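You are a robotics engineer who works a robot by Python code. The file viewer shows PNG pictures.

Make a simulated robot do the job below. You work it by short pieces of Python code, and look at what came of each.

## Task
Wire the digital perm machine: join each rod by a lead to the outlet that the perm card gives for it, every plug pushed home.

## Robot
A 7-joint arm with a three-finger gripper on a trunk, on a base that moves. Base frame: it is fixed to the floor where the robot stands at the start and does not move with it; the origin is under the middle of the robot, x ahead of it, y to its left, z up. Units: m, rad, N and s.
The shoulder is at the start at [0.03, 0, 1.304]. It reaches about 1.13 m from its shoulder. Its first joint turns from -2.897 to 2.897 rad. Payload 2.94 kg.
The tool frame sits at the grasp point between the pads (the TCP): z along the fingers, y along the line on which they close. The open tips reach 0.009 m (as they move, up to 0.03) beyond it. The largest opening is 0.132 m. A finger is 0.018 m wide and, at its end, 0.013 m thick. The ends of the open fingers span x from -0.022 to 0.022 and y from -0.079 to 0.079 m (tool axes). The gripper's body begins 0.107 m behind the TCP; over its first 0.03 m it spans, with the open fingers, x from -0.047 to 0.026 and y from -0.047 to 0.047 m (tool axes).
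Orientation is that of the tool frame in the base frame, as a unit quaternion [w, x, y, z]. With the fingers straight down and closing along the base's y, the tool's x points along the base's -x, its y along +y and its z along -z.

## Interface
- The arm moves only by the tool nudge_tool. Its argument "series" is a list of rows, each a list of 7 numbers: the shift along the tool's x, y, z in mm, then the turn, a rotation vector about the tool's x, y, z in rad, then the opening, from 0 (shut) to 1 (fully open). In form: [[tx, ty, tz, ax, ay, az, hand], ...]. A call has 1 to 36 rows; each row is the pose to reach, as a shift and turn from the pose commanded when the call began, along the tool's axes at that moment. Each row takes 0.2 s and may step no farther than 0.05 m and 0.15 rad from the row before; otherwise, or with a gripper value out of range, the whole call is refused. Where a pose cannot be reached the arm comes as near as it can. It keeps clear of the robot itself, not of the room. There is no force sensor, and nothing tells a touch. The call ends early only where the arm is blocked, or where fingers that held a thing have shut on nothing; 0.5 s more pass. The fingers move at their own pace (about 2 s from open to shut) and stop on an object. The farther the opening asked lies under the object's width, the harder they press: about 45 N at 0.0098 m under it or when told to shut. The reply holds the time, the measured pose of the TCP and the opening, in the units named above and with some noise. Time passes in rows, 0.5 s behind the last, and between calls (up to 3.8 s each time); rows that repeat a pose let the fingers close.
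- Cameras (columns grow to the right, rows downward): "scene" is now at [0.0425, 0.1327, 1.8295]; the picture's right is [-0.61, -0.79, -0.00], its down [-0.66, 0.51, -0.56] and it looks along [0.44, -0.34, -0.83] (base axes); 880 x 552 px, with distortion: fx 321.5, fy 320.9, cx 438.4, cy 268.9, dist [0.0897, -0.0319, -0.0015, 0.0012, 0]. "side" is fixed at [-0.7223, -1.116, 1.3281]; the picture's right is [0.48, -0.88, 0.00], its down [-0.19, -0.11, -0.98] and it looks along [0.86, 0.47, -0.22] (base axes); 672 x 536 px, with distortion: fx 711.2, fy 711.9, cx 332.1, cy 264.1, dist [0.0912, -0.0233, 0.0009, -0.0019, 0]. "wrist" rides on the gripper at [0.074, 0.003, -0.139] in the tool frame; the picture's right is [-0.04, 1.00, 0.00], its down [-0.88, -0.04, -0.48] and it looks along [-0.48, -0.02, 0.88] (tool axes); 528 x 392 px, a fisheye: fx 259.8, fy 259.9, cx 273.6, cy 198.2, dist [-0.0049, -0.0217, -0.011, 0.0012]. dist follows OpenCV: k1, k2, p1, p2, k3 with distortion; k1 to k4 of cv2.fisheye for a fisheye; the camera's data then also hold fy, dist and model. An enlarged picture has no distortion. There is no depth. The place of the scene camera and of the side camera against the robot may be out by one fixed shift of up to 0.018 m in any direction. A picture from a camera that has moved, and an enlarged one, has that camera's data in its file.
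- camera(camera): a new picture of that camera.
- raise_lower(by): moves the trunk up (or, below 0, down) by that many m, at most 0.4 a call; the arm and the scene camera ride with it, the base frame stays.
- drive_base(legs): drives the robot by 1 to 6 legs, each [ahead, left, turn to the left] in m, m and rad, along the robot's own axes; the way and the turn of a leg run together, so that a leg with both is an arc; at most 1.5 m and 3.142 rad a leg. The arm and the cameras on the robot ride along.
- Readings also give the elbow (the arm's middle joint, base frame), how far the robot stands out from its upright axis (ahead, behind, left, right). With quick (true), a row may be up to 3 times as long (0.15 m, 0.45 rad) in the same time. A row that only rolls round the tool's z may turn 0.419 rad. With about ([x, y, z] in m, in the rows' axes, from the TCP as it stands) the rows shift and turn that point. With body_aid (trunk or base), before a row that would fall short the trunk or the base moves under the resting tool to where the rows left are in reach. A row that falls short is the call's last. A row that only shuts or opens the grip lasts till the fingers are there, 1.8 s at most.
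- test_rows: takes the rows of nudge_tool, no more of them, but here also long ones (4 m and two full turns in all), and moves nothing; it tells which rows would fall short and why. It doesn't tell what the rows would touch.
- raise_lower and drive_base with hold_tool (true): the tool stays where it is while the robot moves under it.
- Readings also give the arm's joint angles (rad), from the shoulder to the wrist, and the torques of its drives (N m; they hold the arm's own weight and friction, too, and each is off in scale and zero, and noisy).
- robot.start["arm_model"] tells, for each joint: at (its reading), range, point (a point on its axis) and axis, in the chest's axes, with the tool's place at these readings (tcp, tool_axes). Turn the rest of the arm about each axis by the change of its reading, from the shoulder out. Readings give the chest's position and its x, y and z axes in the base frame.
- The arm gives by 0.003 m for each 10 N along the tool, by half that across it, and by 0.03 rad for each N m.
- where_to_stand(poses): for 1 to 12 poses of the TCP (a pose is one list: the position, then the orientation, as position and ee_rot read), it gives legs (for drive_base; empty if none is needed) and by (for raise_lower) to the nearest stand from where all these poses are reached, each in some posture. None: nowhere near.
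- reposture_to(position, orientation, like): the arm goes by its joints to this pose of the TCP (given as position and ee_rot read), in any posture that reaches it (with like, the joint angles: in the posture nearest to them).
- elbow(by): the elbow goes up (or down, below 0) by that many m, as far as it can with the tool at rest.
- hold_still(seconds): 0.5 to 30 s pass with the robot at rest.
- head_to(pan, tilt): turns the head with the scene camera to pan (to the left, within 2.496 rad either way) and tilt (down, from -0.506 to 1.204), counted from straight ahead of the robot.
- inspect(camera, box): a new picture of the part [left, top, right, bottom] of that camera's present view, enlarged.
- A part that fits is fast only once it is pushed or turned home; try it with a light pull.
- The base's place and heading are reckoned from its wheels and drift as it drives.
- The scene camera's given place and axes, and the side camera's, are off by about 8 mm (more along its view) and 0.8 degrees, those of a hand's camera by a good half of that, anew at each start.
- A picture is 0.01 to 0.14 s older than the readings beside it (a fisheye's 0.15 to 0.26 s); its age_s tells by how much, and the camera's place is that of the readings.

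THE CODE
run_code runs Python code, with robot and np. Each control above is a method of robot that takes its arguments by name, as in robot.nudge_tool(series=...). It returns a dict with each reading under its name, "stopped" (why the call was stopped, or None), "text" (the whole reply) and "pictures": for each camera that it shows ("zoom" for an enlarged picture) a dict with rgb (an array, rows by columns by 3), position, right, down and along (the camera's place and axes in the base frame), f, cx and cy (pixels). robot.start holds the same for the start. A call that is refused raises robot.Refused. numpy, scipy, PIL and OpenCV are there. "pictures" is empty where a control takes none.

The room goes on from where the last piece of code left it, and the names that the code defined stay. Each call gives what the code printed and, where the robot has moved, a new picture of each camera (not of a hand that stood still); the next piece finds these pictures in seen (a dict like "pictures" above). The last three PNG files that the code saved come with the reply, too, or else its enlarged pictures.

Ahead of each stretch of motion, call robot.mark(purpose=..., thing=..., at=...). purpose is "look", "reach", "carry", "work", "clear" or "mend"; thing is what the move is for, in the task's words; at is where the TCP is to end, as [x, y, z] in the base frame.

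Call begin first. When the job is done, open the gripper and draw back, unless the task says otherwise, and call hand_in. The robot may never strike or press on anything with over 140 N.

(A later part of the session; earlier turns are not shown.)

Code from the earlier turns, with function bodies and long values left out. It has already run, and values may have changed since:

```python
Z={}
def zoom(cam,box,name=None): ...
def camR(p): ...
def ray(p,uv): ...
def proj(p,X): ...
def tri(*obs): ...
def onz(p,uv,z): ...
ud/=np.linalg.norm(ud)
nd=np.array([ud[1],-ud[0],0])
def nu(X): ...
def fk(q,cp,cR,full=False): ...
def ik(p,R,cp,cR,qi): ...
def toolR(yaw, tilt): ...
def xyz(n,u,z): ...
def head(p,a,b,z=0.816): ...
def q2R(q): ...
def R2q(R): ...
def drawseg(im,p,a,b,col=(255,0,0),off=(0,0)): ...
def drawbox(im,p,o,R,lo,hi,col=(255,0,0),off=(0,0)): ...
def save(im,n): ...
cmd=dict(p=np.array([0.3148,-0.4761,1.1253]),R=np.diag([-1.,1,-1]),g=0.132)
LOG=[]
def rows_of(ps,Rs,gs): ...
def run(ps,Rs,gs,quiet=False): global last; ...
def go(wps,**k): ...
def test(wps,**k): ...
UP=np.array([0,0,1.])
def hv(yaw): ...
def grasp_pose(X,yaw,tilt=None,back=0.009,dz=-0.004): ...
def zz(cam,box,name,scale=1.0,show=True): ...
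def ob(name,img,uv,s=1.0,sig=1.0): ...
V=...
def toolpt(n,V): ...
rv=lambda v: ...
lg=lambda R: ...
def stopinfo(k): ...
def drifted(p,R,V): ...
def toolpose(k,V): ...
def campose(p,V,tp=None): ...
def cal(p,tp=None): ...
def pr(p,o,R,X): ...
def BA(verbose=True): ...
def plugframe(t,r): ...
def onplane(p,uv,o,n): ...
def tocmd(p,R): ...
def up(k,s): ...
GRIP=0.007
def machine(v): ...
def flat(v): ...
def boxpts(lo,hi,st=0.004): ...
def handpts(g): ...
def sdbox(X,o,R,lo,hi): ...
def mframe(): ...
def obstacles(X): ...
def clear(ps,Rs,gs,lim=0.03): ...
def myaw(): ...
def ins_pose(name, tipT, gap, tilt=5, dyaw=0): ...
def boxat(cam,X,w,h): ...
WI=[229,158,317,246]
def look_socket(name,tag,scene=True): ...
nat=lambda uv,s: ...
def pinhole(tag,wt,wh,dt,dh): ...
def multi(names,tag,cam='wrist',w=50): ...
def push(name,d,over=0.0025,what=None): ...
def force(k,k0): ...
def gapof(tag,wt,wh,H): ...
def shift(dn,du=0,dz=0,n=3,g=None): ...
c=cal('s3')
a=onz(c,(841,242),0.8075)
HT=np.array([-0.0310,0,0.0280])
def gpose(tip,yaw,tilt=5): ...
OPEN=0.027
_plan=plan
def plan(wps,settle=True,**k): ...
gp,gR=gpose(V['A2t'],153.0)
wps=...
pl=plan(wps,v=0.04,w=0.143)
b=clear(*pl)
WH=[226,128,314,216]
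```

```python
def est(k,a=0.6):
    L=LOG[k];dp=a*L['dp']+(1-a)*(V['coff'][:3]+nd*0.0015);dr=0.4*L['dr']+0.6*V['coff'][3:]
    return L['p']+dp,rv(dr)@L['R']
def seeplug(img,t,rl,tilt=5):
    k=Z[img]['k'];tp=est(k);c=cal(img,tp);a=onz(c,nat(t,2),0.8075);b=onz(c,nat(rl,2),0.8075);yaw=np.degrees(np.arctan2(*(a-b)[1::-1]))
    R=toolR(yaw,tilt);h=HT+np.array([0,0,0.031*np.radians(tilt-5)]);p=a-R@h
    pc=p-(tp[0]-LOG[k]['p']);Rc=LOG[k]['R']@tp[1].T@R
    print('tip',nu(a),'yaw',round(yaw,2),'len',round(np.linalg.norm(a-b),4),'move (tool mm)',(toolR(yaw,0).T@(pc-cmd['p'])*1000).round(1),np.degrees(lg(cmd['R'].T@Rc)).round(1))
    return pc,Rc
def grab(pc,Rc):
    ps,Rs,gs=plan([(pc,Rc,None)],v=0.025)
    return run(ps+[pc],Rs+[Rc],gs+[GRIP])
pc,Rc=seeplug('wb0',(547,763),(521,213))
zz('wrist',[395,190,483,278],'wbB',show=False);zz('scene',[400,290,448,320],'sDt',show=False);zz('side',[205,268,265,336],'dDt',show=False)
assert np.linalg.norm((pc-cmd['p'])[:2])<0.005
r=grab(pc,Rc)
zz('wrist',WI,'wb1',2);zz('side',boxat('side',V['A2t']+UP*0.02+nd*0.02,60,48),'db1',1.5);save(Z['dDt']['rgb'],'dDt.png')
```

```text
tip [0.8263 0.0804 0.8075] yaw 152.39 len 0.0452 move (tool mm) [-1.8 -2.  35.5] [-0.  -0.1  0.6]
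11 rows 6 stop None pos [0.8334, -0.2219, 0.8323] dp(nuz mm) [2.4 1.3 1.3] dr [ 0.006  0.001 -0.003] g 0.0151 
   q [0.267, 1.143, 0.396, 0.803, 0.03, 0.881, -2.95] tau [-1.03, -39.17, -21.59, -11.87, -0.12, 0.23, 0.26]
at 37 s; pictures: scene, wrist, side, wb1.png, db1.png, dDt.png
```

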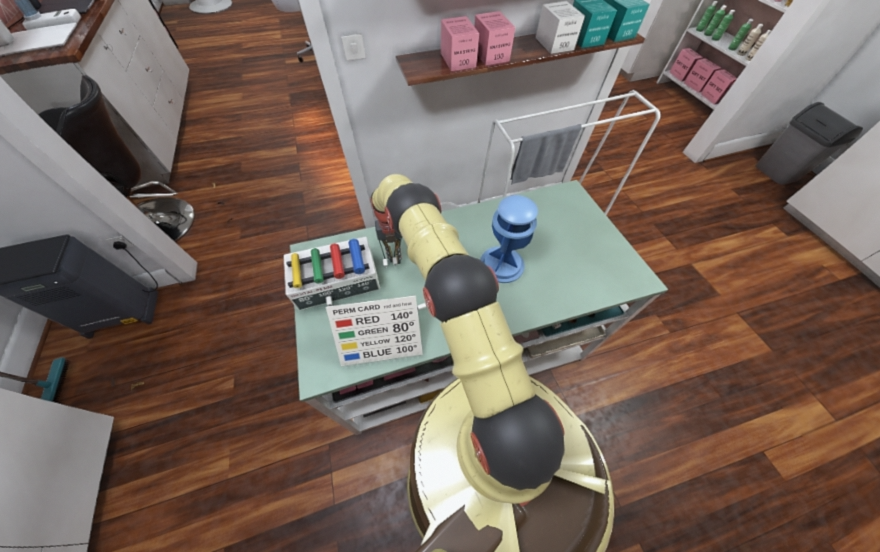

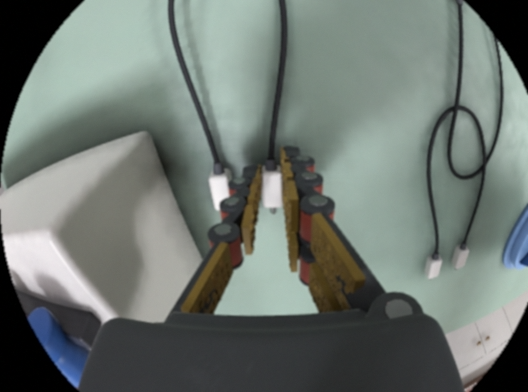

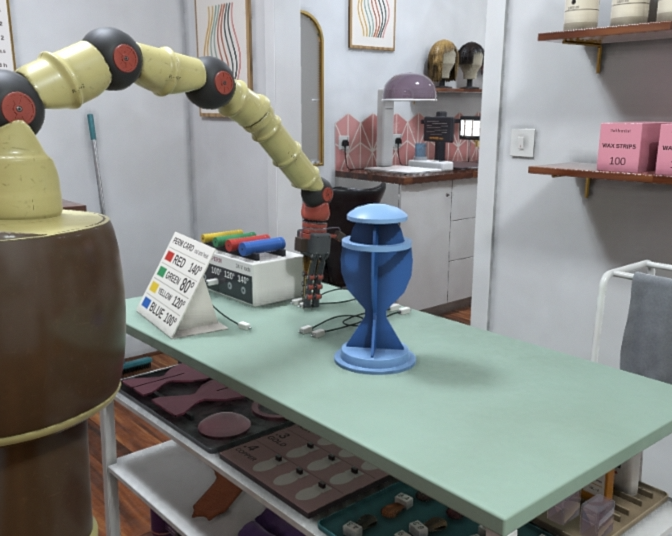

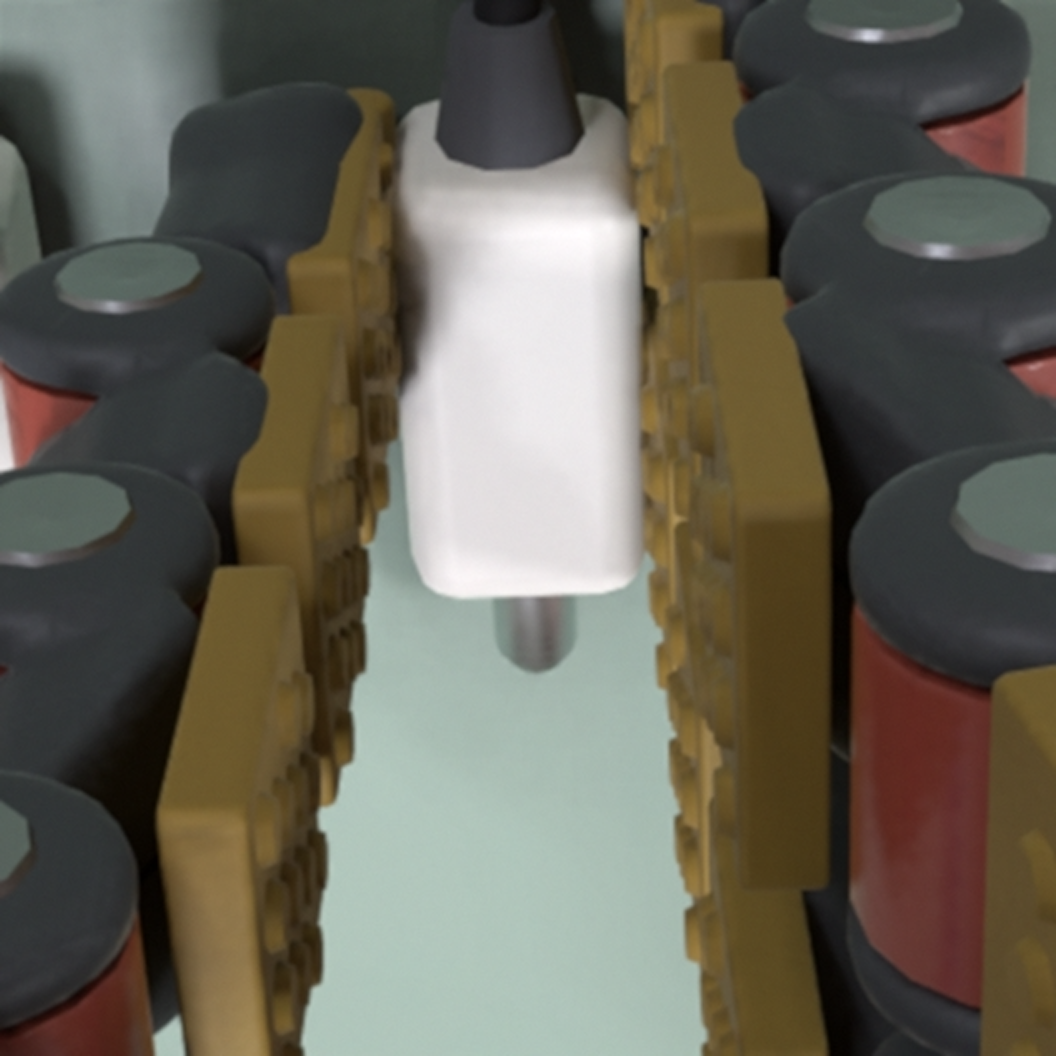

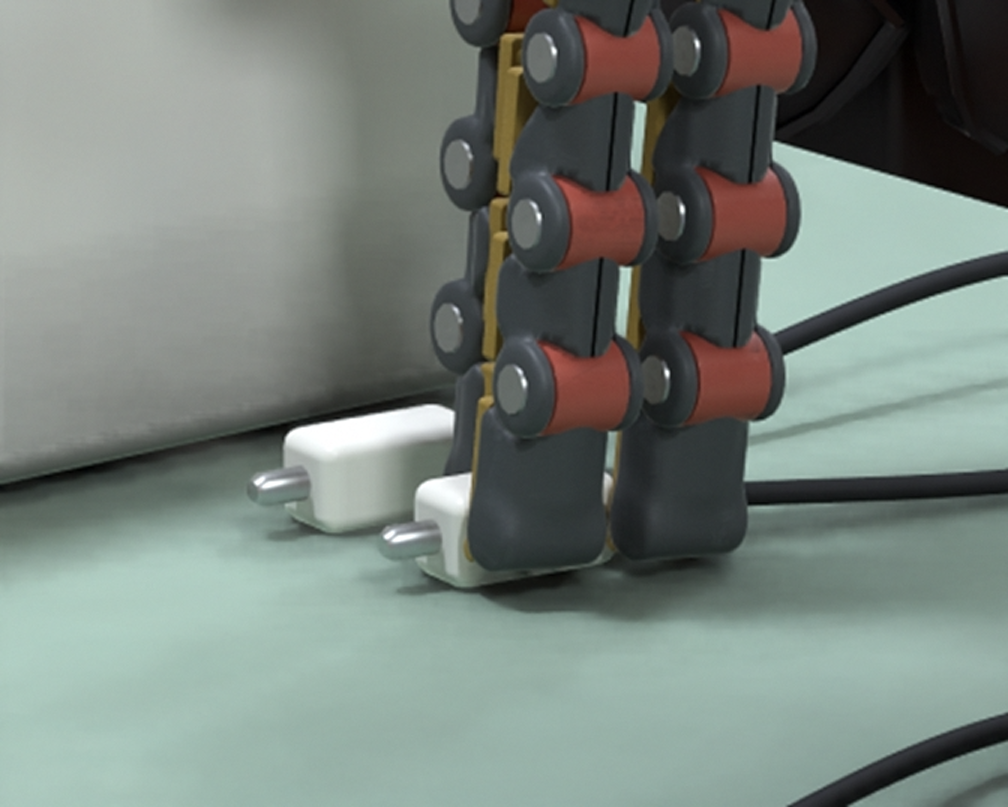

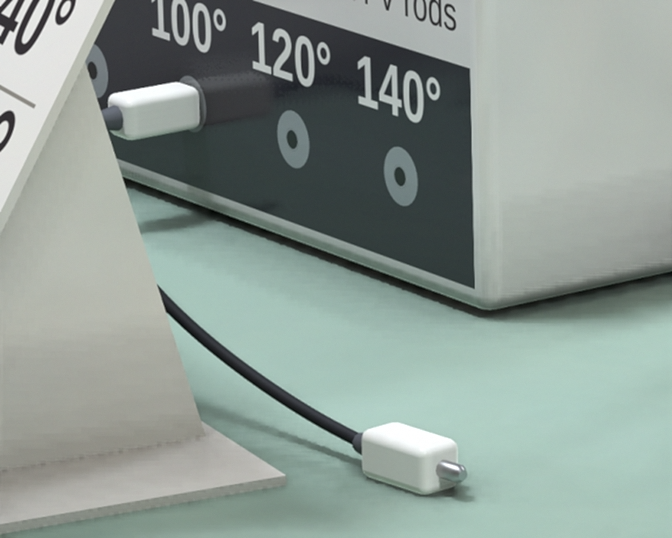

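```python
c=cal('dDt');Dt=onz(c,(457,472),0.8075);Dr=onz(c,(356,440),0.8075);print('D tail',nu(Dt),nu(Dr))
V['coff'][:3]=np.array([0.0007,-0.0002,0.0012])
def ins_cmd(name,gap,tilt=5,H=None):
    # commanded pose, carried over from the aligned pose at the 100 degree outlet
    H=V['H_1'] if H is None else H;F=mframe();R5=LOG[5]['R']
    base=LOG[5]['p']+F@np.array([0.0052-0.0025,-0.0012,0.0008])+R5@V['H_1']
    R=rv(-F[:,1]*np.radians(tilt-5))@R5
    return base+V[name]-V['o100']-F[:,0]*gap-R@H,R
pi_,Ri_=ins_cmd('o80',0.003)
robot.mark(purpose='carry',thing='second lead, plug for the 80 degree outlet',at=pi_.tolist())
wps=[(cmd['p']+UP*0.05,None,None),(xyz(0.80,0.10,1.10),toolR(148,5),None),(xyz(0.775,0.115,1.197),toolR(140,5),None),(xyz(0.705,0.11,1.197),toolR(78,5),None)]
pl=plan(wps,v=0.032,w=0.13);b=clear(*pl);assert not b or min(v[0] for v in b.values())>0.008
r=run(*pl)
```

```text
D tail [0.6268 0.0121 0.8075] [0.622  0.0577 0.8075]
clearance {}
12 rows 24 stop None pos [0.7025, -0.1376, 1.2009] dp(nuz mm) [2.1 1.7 3.9] dr [ 0.003 -0.003  0.001] g 0.0151 
   q [0.22, 0.215, 0.473, 1.485, 0.112, 0.969, -1.646] tau [-1.85, -25.51, -21.2, -13.24, 0.02, 0.23, 0.28]
at 42 s; pictures: scene, wrist, side
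```

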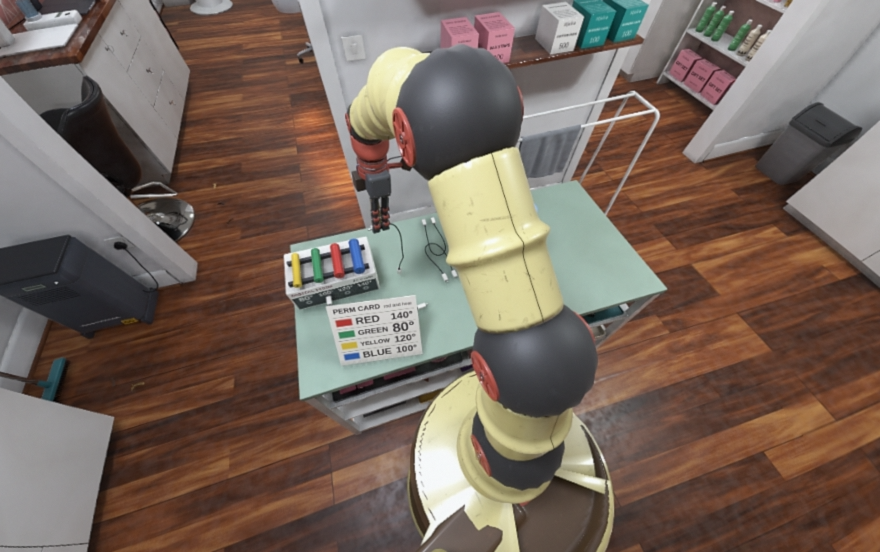

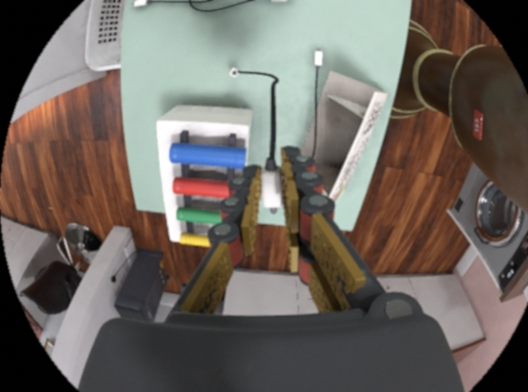

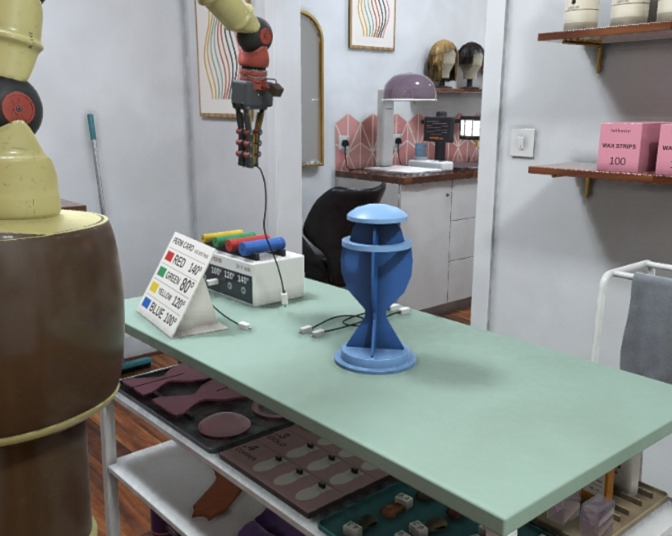

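```python
zz('wrist',[210,30,330,150],'wb2',1.2);zz('side',[200,150,340,340],'db2',1.3);zz('scene',[360,210,450,310],'sb2')
```

```text
at 45 s; pictures: wb2.png, db2.png, sb2.png
```

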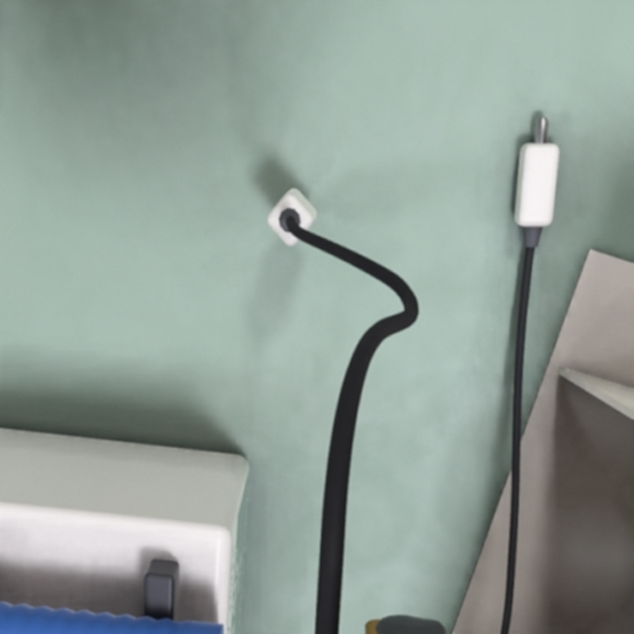

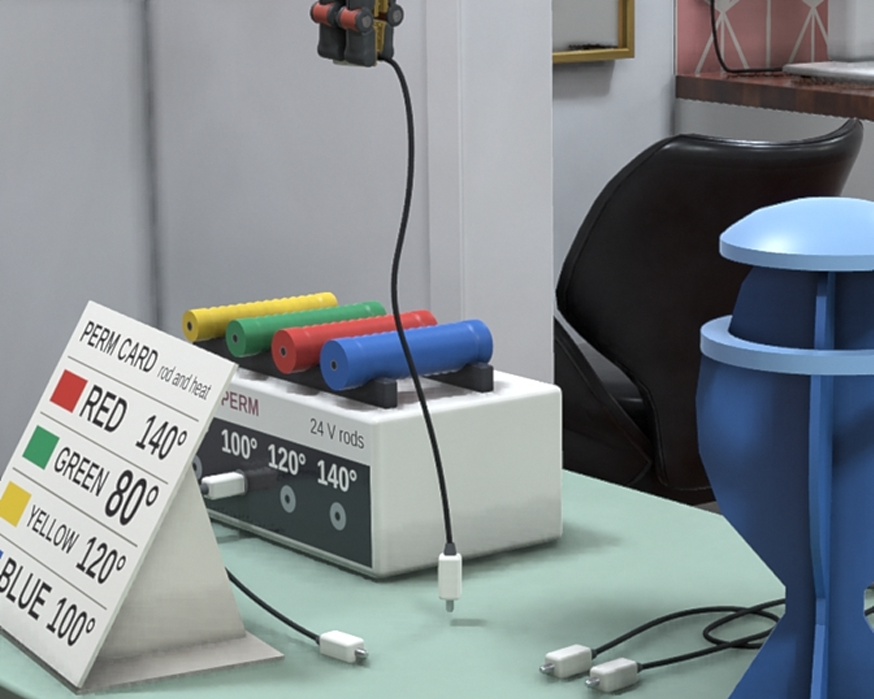

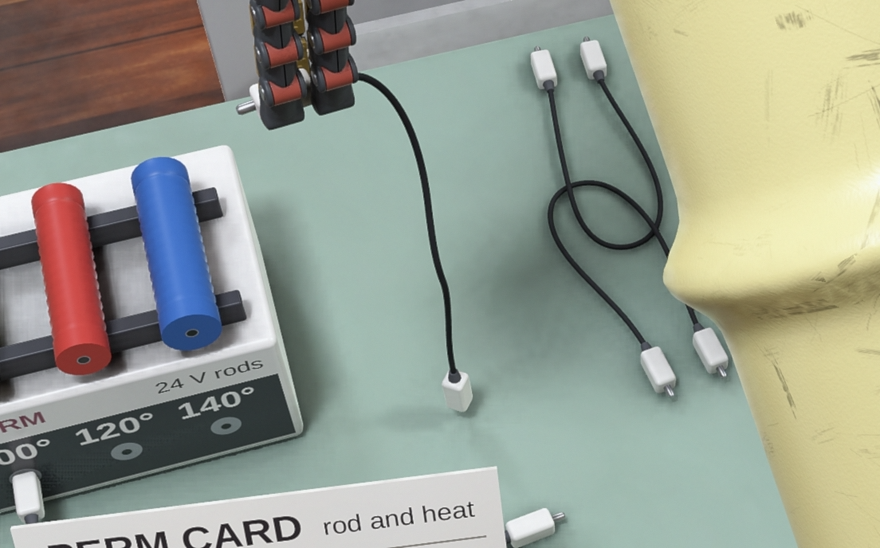

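```python
wps=[(xyz(0.68,0.115,1.175),toolR(72,5),None),(xyz(0.675,0.23,1.14),toolR(50,5),None),(xyz(0.685,0.335,1.07),toolR(15,5),None),(xyz(0.695,0.403,0.97),Ri_,None),(pi_+UP*0.05-nd*0.005,Ri_,None),(pi_,Ri_,None)]
pl=plan(wps,v=0.028);b=clear(*pl);assert not b or min(v[0] for v in b.values())>0.008
r=run(*pl);k0=len(LOG)-1
look_socket('o80','b3',False);multi(['o120','o140'],'mc')
```

```text
clearance {'fing-rodY': (21.2, 17), 'fing-box': (14.6, 22), 'body-rodY': (25.5, 22), 'body-rodG': (27.2, 22), 'palm-rodY': (24.1, 22)}
13 rows 23 stop None pos [0.8006, 0.135, 0.8657] dp(nuz mm) [2.4 1.  1.3] dr [-0.002 -0.    -0.003] g 0.0151 
   q [-0.264, 0.857, 0.55, 1.1, -0.099, 0.559, 0.705] tau [-1.13, -35.0, -20.83, -10.89, -0.14, 0.04, 0.34]
[(528, 528, 3), (528, 528, 3)]
at 51 s; pictures: scene, wrist, side, wb3.png, db3.png, mc.png
```

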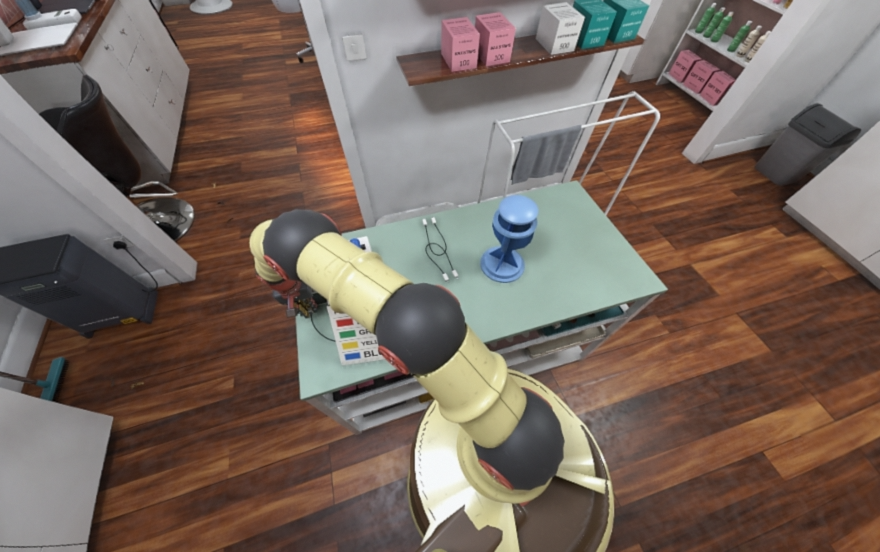

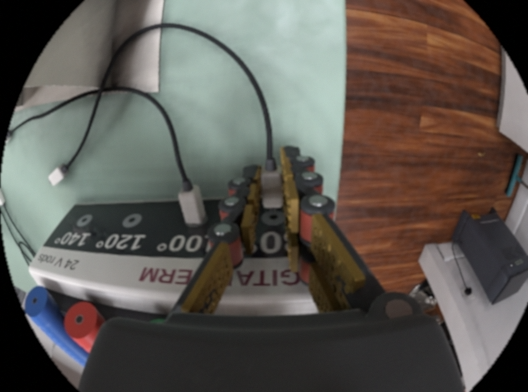

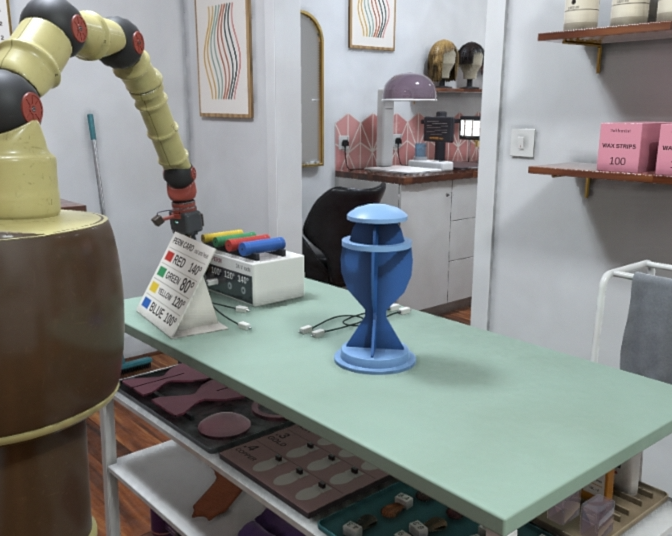

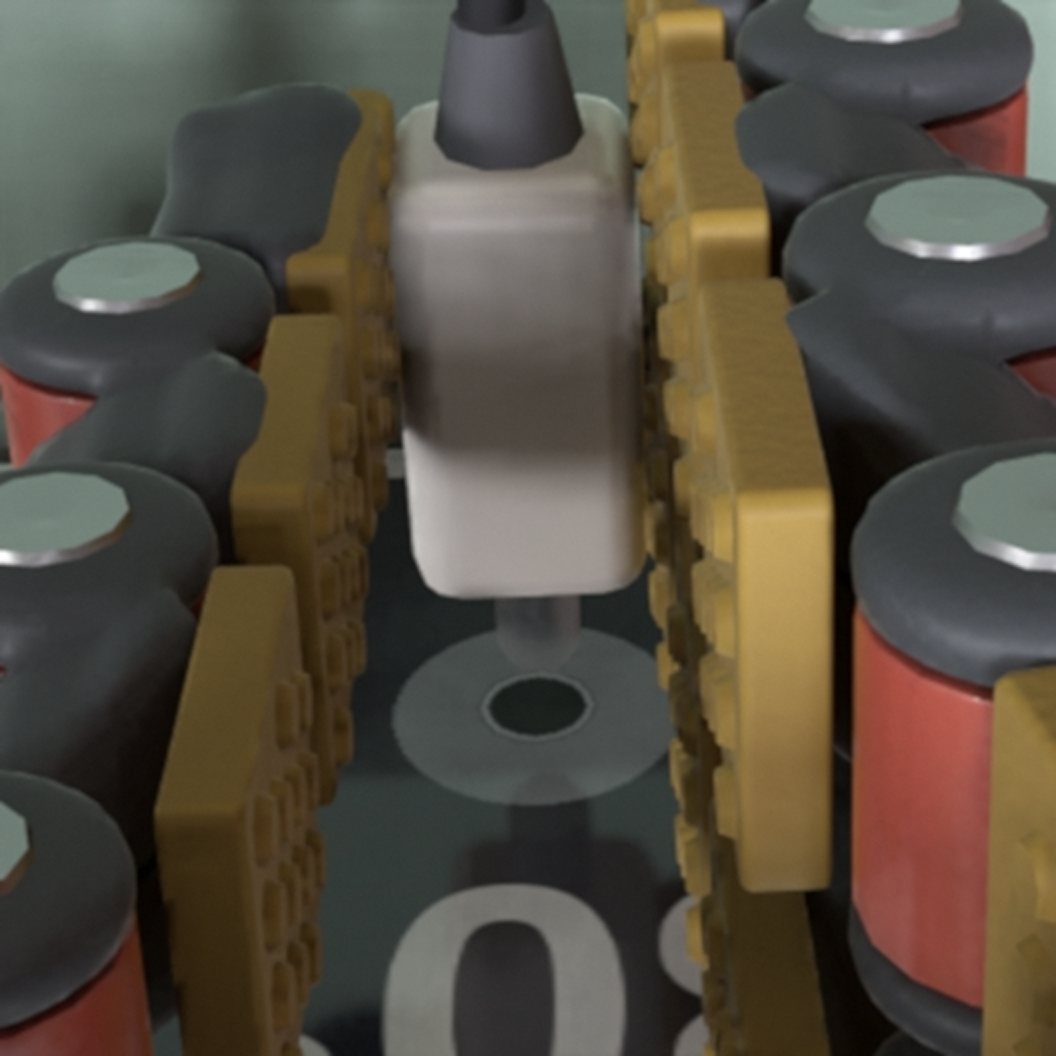

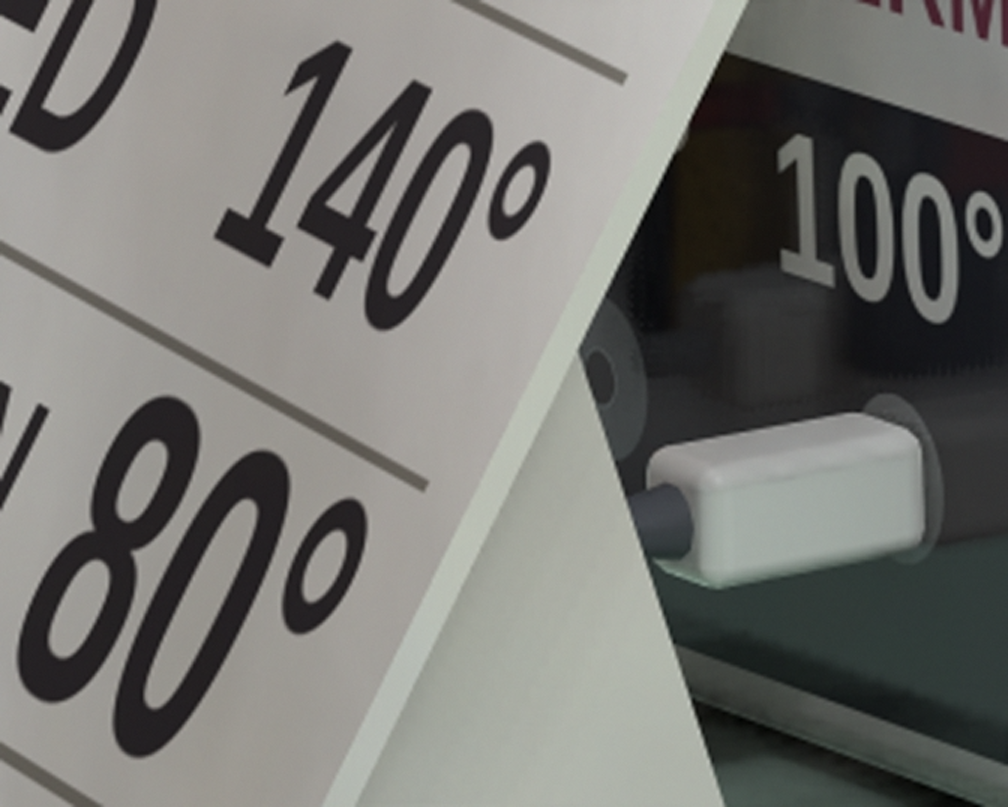

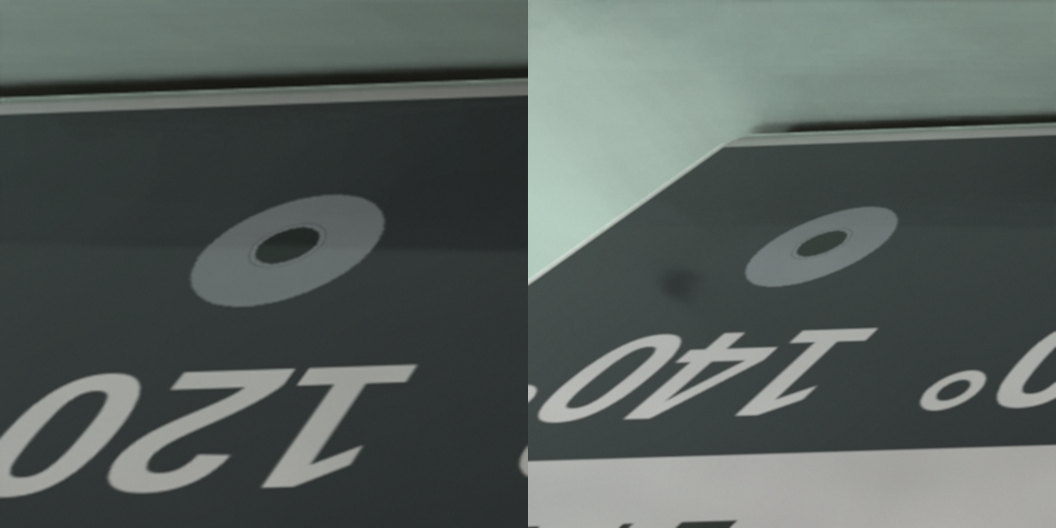

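```python
d=gapof('b3',(538,635),(538,708),V['H_1'])-[7.5,0,0];print(d)
def push(name,d,over=0.0075,what=None):
    F=mframe();d=np.array(d)/1000;a=cmd['p']+F@np.array([0,d[1],d[2]]);L=d[0]+0.0075+over
    robot.mark(purpose='work',thing=what,at=(a+F[:,0]*(L-over)).tolist())
    ts=([0,0.03] if np.hypot(d[1],d[2])>0.0005 else [0.04])+[0.14,0.28,0.44,0.60,0.76,0.90,0.98,1]
    ps=[a+F[:,0]*L*t for t in ts]
    r=run(ps,[cmd['R']]*len(ps),[cmd['g']]*len(ps));print('force',force(len(LOG)-1,k0));return r
r=push('o80',d,what='plug into the 80 degree outlet')
look_socket('o80','b4',False)
```

```text
[ 6.1357 -0.2794  0.    ]
14 rows 9 stop None pos [0.8132, 0.1305, 0.8659] dp(nuz mm) [-5.3  1.6  1.5] dr [0.007 0.013 0.001] g 0.0151 
   q [-0.244, 0.902, 0.518, 1.051, -0.07, 0.602, 0.656] tau [10.54, -39.26, -26.19, -17.11, -2.72, -2.94, 0.42]
force [18.4 -6.7 -1.8]
at 53 s; pictures: scene, wrist, side, wb4.png, db4.png
```

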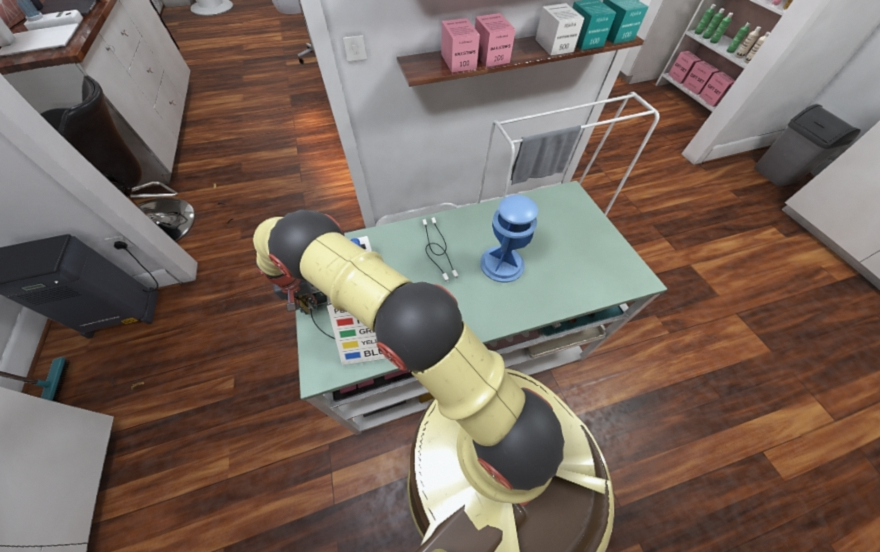

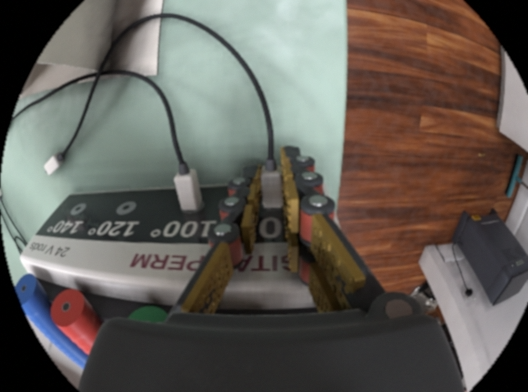

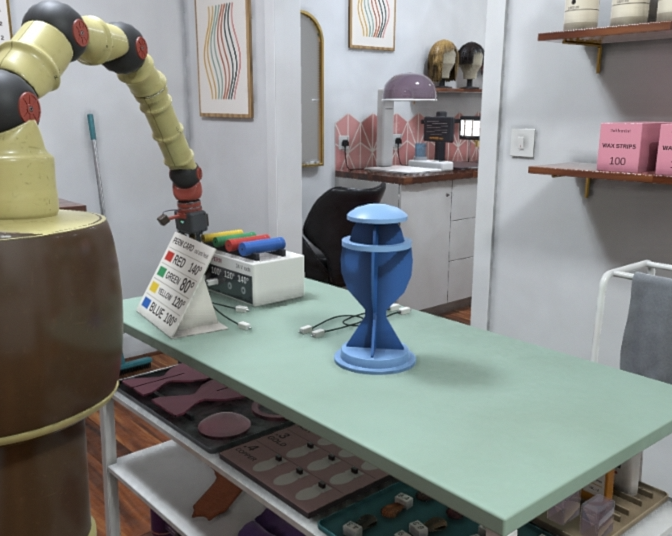

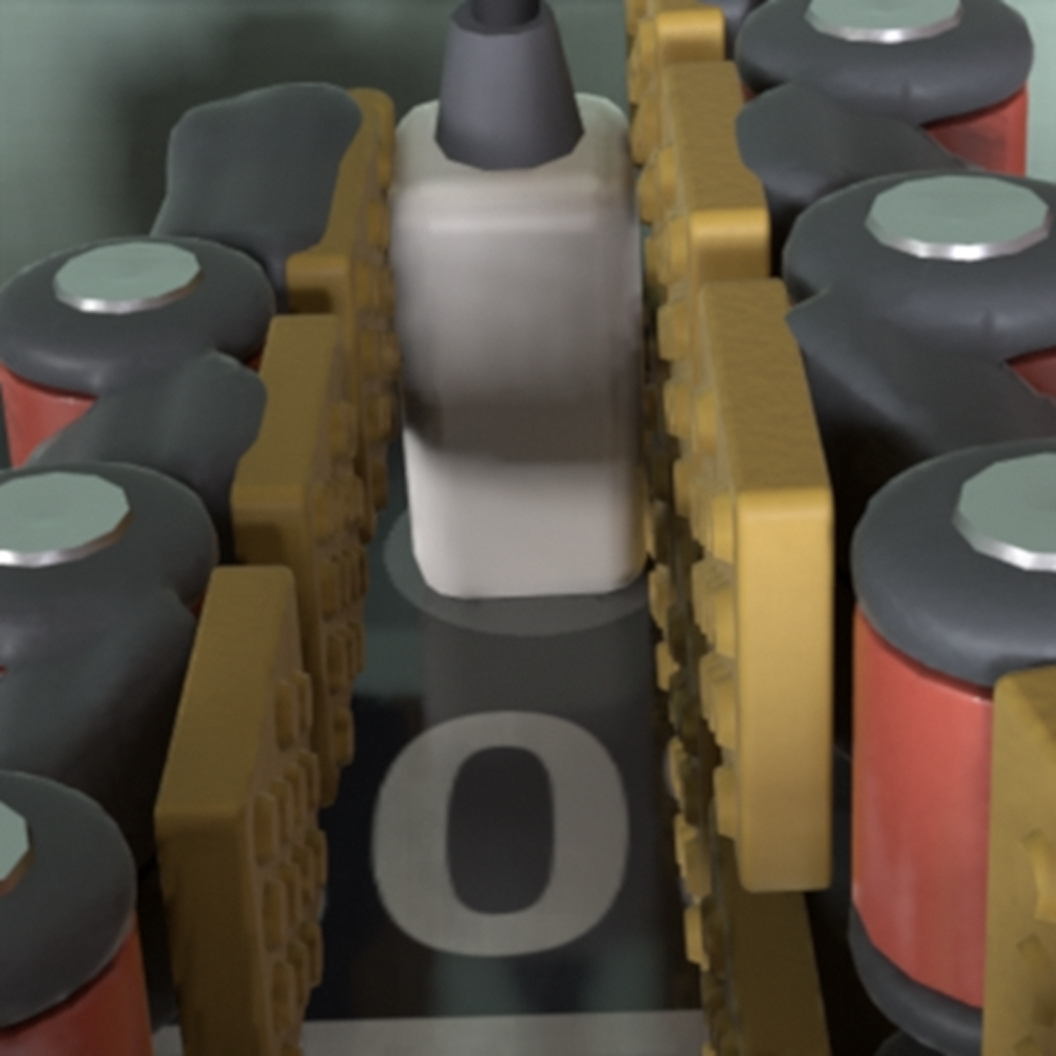

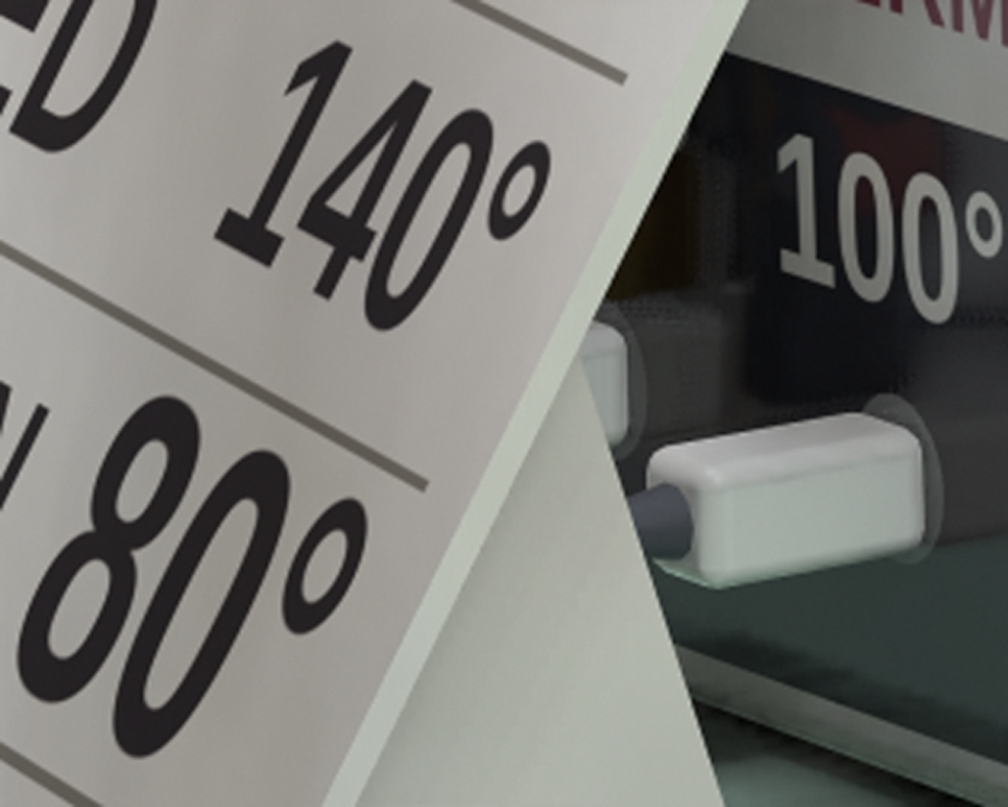

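```python
def pull(what,extra=2.5):
    over=((LOG[k0]['dp']-LOG[-1]['dp'])@mframe()[:,0])*1000
    robot.mark(purpose='work',thing='light pull on the '+what,at=(cmd['p']-nd*over/1000).tolist())
    r=shift(-(over+extra),n=4);held=((LOG[-1]['dp']-LOG[k0]['dp'])@mframe()[:,0])*1000
    print('over',round(over,1),'held back mm',round(held,1),'force',force(len(LOG)-1,k0));return held
pull('plug in the 80 degree outlet')
zz('wrist',WI,'wb5',1);zz('wrist',[20,110,108,198],'wAt',1.5);zz('side',[205,285,265,335],'dAt',1.5)
```

```text
15 rows 4 stop None pos [0.8129, 0.1306, 0.8656] dp(nuz mm) [4.6 1.5 1.2] dr [ 0.004 -0.001  0.003] g 0.0151 
   q [-0.25, 0.881, 0.534, 1.072, -0.086, 0.574, 0.677] tau [0.04, -37.23, -20.7, -9.54, -0.47, 1.33, 0.47]
over 7.8 held back mm 2.2 force [-3.  -4.7  5.7]
at 54 s; pictures: scene, wrist, side, wb5.png, wAt.png, dAt.png
```

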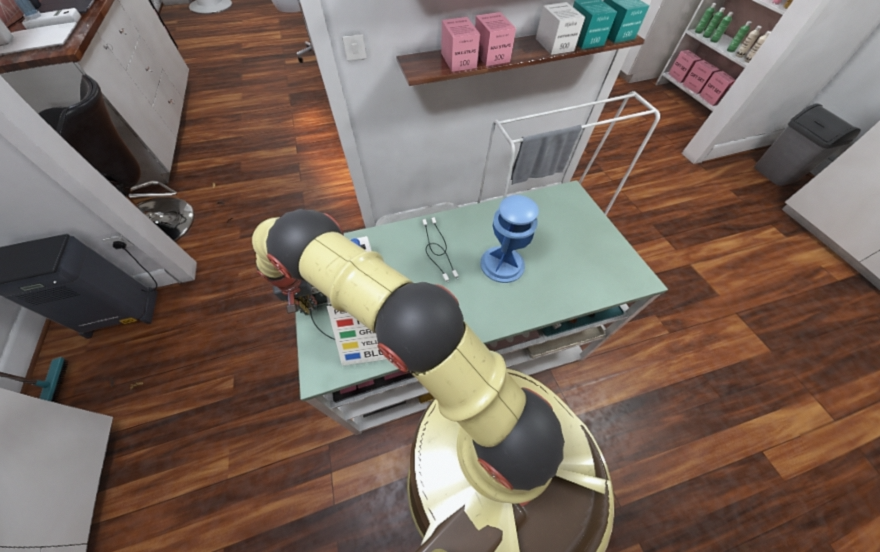

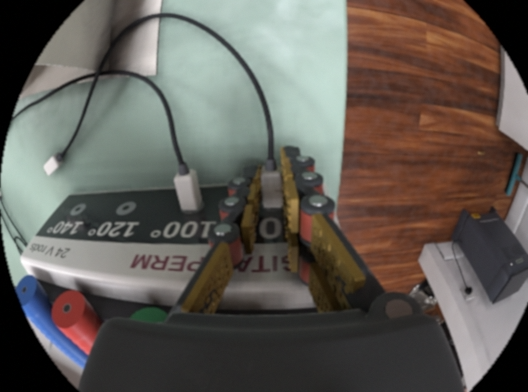

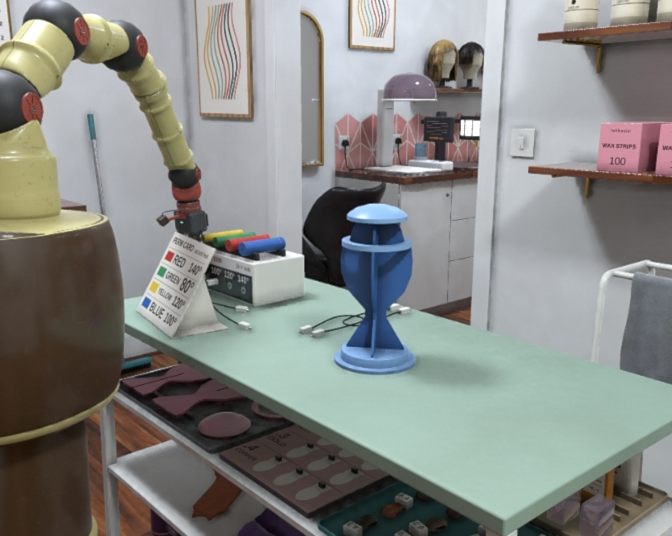

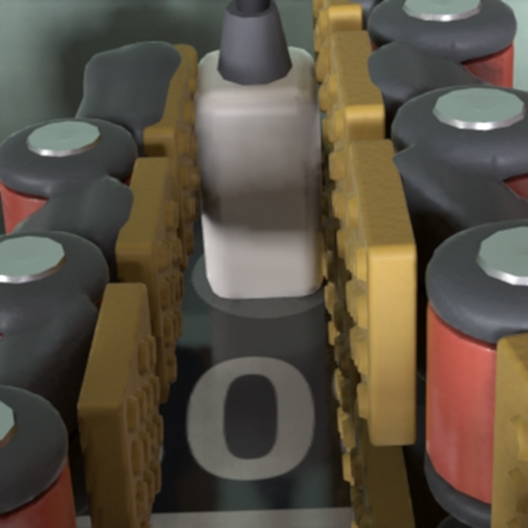

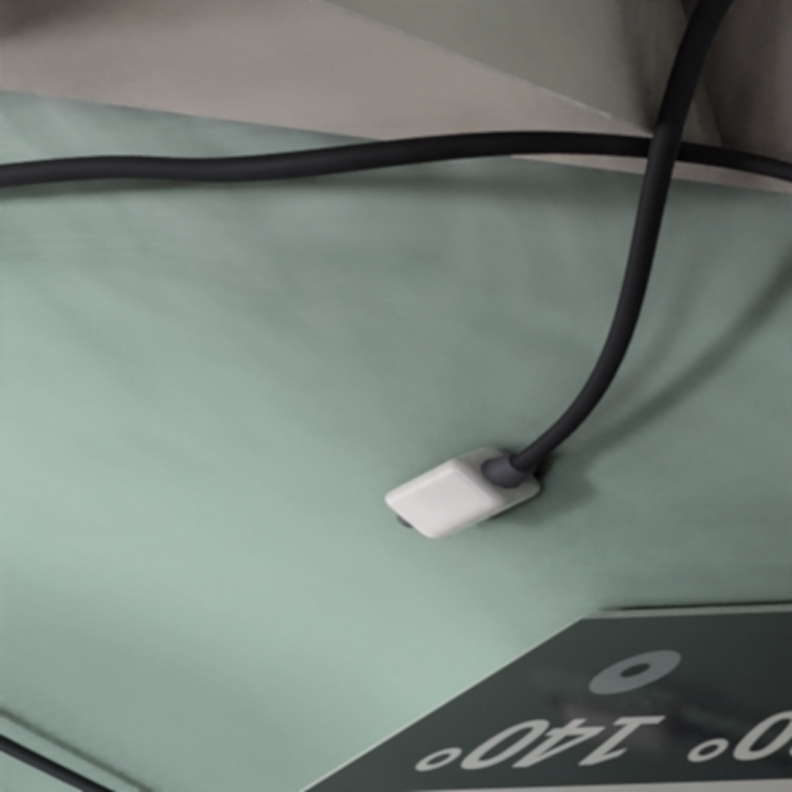

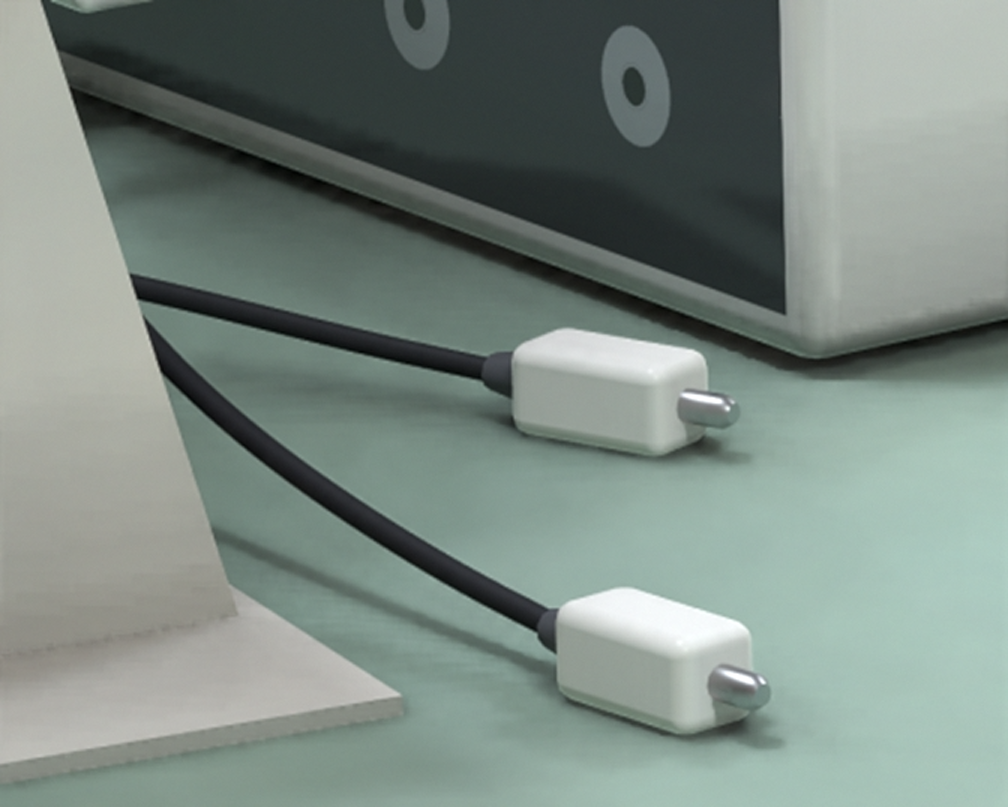

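```python
def lying(img,t,rl,s):
    c=cal(img);a=onz(c,nat(t,s),0.8075);b=onz(c,nat(rl,s),0.8075);yaw=np.degrees(np.arctan2(*(a-b)[1::-1]));print(nu(a),nu(b),yaw,np.linalg.norm(a-b));return a,yaw
At,Ay=lying('dAt',(725,411),(489,371),1.5);Dt,Dy=lying('dAt',(754,691),(546,628),1.5)
print(nu(tri((cal('dAt'),nat((489,371),1.5)),(cal('wAt',est(15)),nat((518,466),1.5)))[0]))
gp,gR=gpose(At,Ay)
def release(what):
    robot.mark(purpose='clear',thing=what,at=(cmd['p']+UP*0.1).tolist());return run([cmd['p']],[cmd['R']],[OPEN])
def safe(pl,m=0.004):
    b=clear(*pl,lim=0.02);assert not b or min(v[0] for v in b.values())>m;return pl
wps=[(cmd['p']+UP*0.03-nd*0.004,None,OPEN),(cmd['p']+UP*0.10-nd*0.02,None,None),(xyz(0.68,0.26,0.975),toolR(-65,5),None),(gp+UP*0.11,gR,None),(gp+UP*0.035,gR,None)]
safe(plan(wps,v=0.036),0.002)
release('plug in the 80 degree outlet')
robot.mark(purpose='reach',thing='free plug of the second lead',at=gp.tolist())
r=go(wps,v=0.036)
zz('wrist',WH,'wc0',2)
```

```text
[0.7065 0.1321 0.8075] [0.6911 0.175  0.8075] -90.32276808308467 0.045540753780341205
[0.6265 0.0109 0.8075] [0.6209 0.0557 0.8075] -102.97425622662648 0.045209676216728084
[0.6915 0.1747 0.8078]
clearance {'fing-box': (4.6, 0), 'fing-rodY': (10.9, 0), 'fing-rodG': (17.9, 7), 'fing-rodR': (16.3, 10), 'fing-rodB': (7.7, 12), 'body-rodB': (10.6, 17)}
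16 rows 1 stop None pos [0.8108, 0.1302, 0.8657] dp(nuz mm) [2.8 0.4 1.3] dr [0.002 0.001 0.003] g 0.0274 
   q [-0.251, 0.878, 0.536, 1.077, -0.089, 0.576, 0.681] tau [-1.84, -36.01, -20.8, -10.84, -0.26, -0.11, 0.35]
17 rows 18 stop None pos [0.7096, -0.0856, 0.8691] dp(nuz mm) [ 1.4 -0.4  2.6] dr [ 0.     0.002 -0.005] g 0.0274 
   q [0.049, 0.649, 0.707, 1.319, -0.192, 0.464, 1.7] tau [-0.72, -31.32, -19.17, -8.38, -0.32, 0.0, 0.37]
at 59 s; pictures: scene, wrist, side, wc0.png
```

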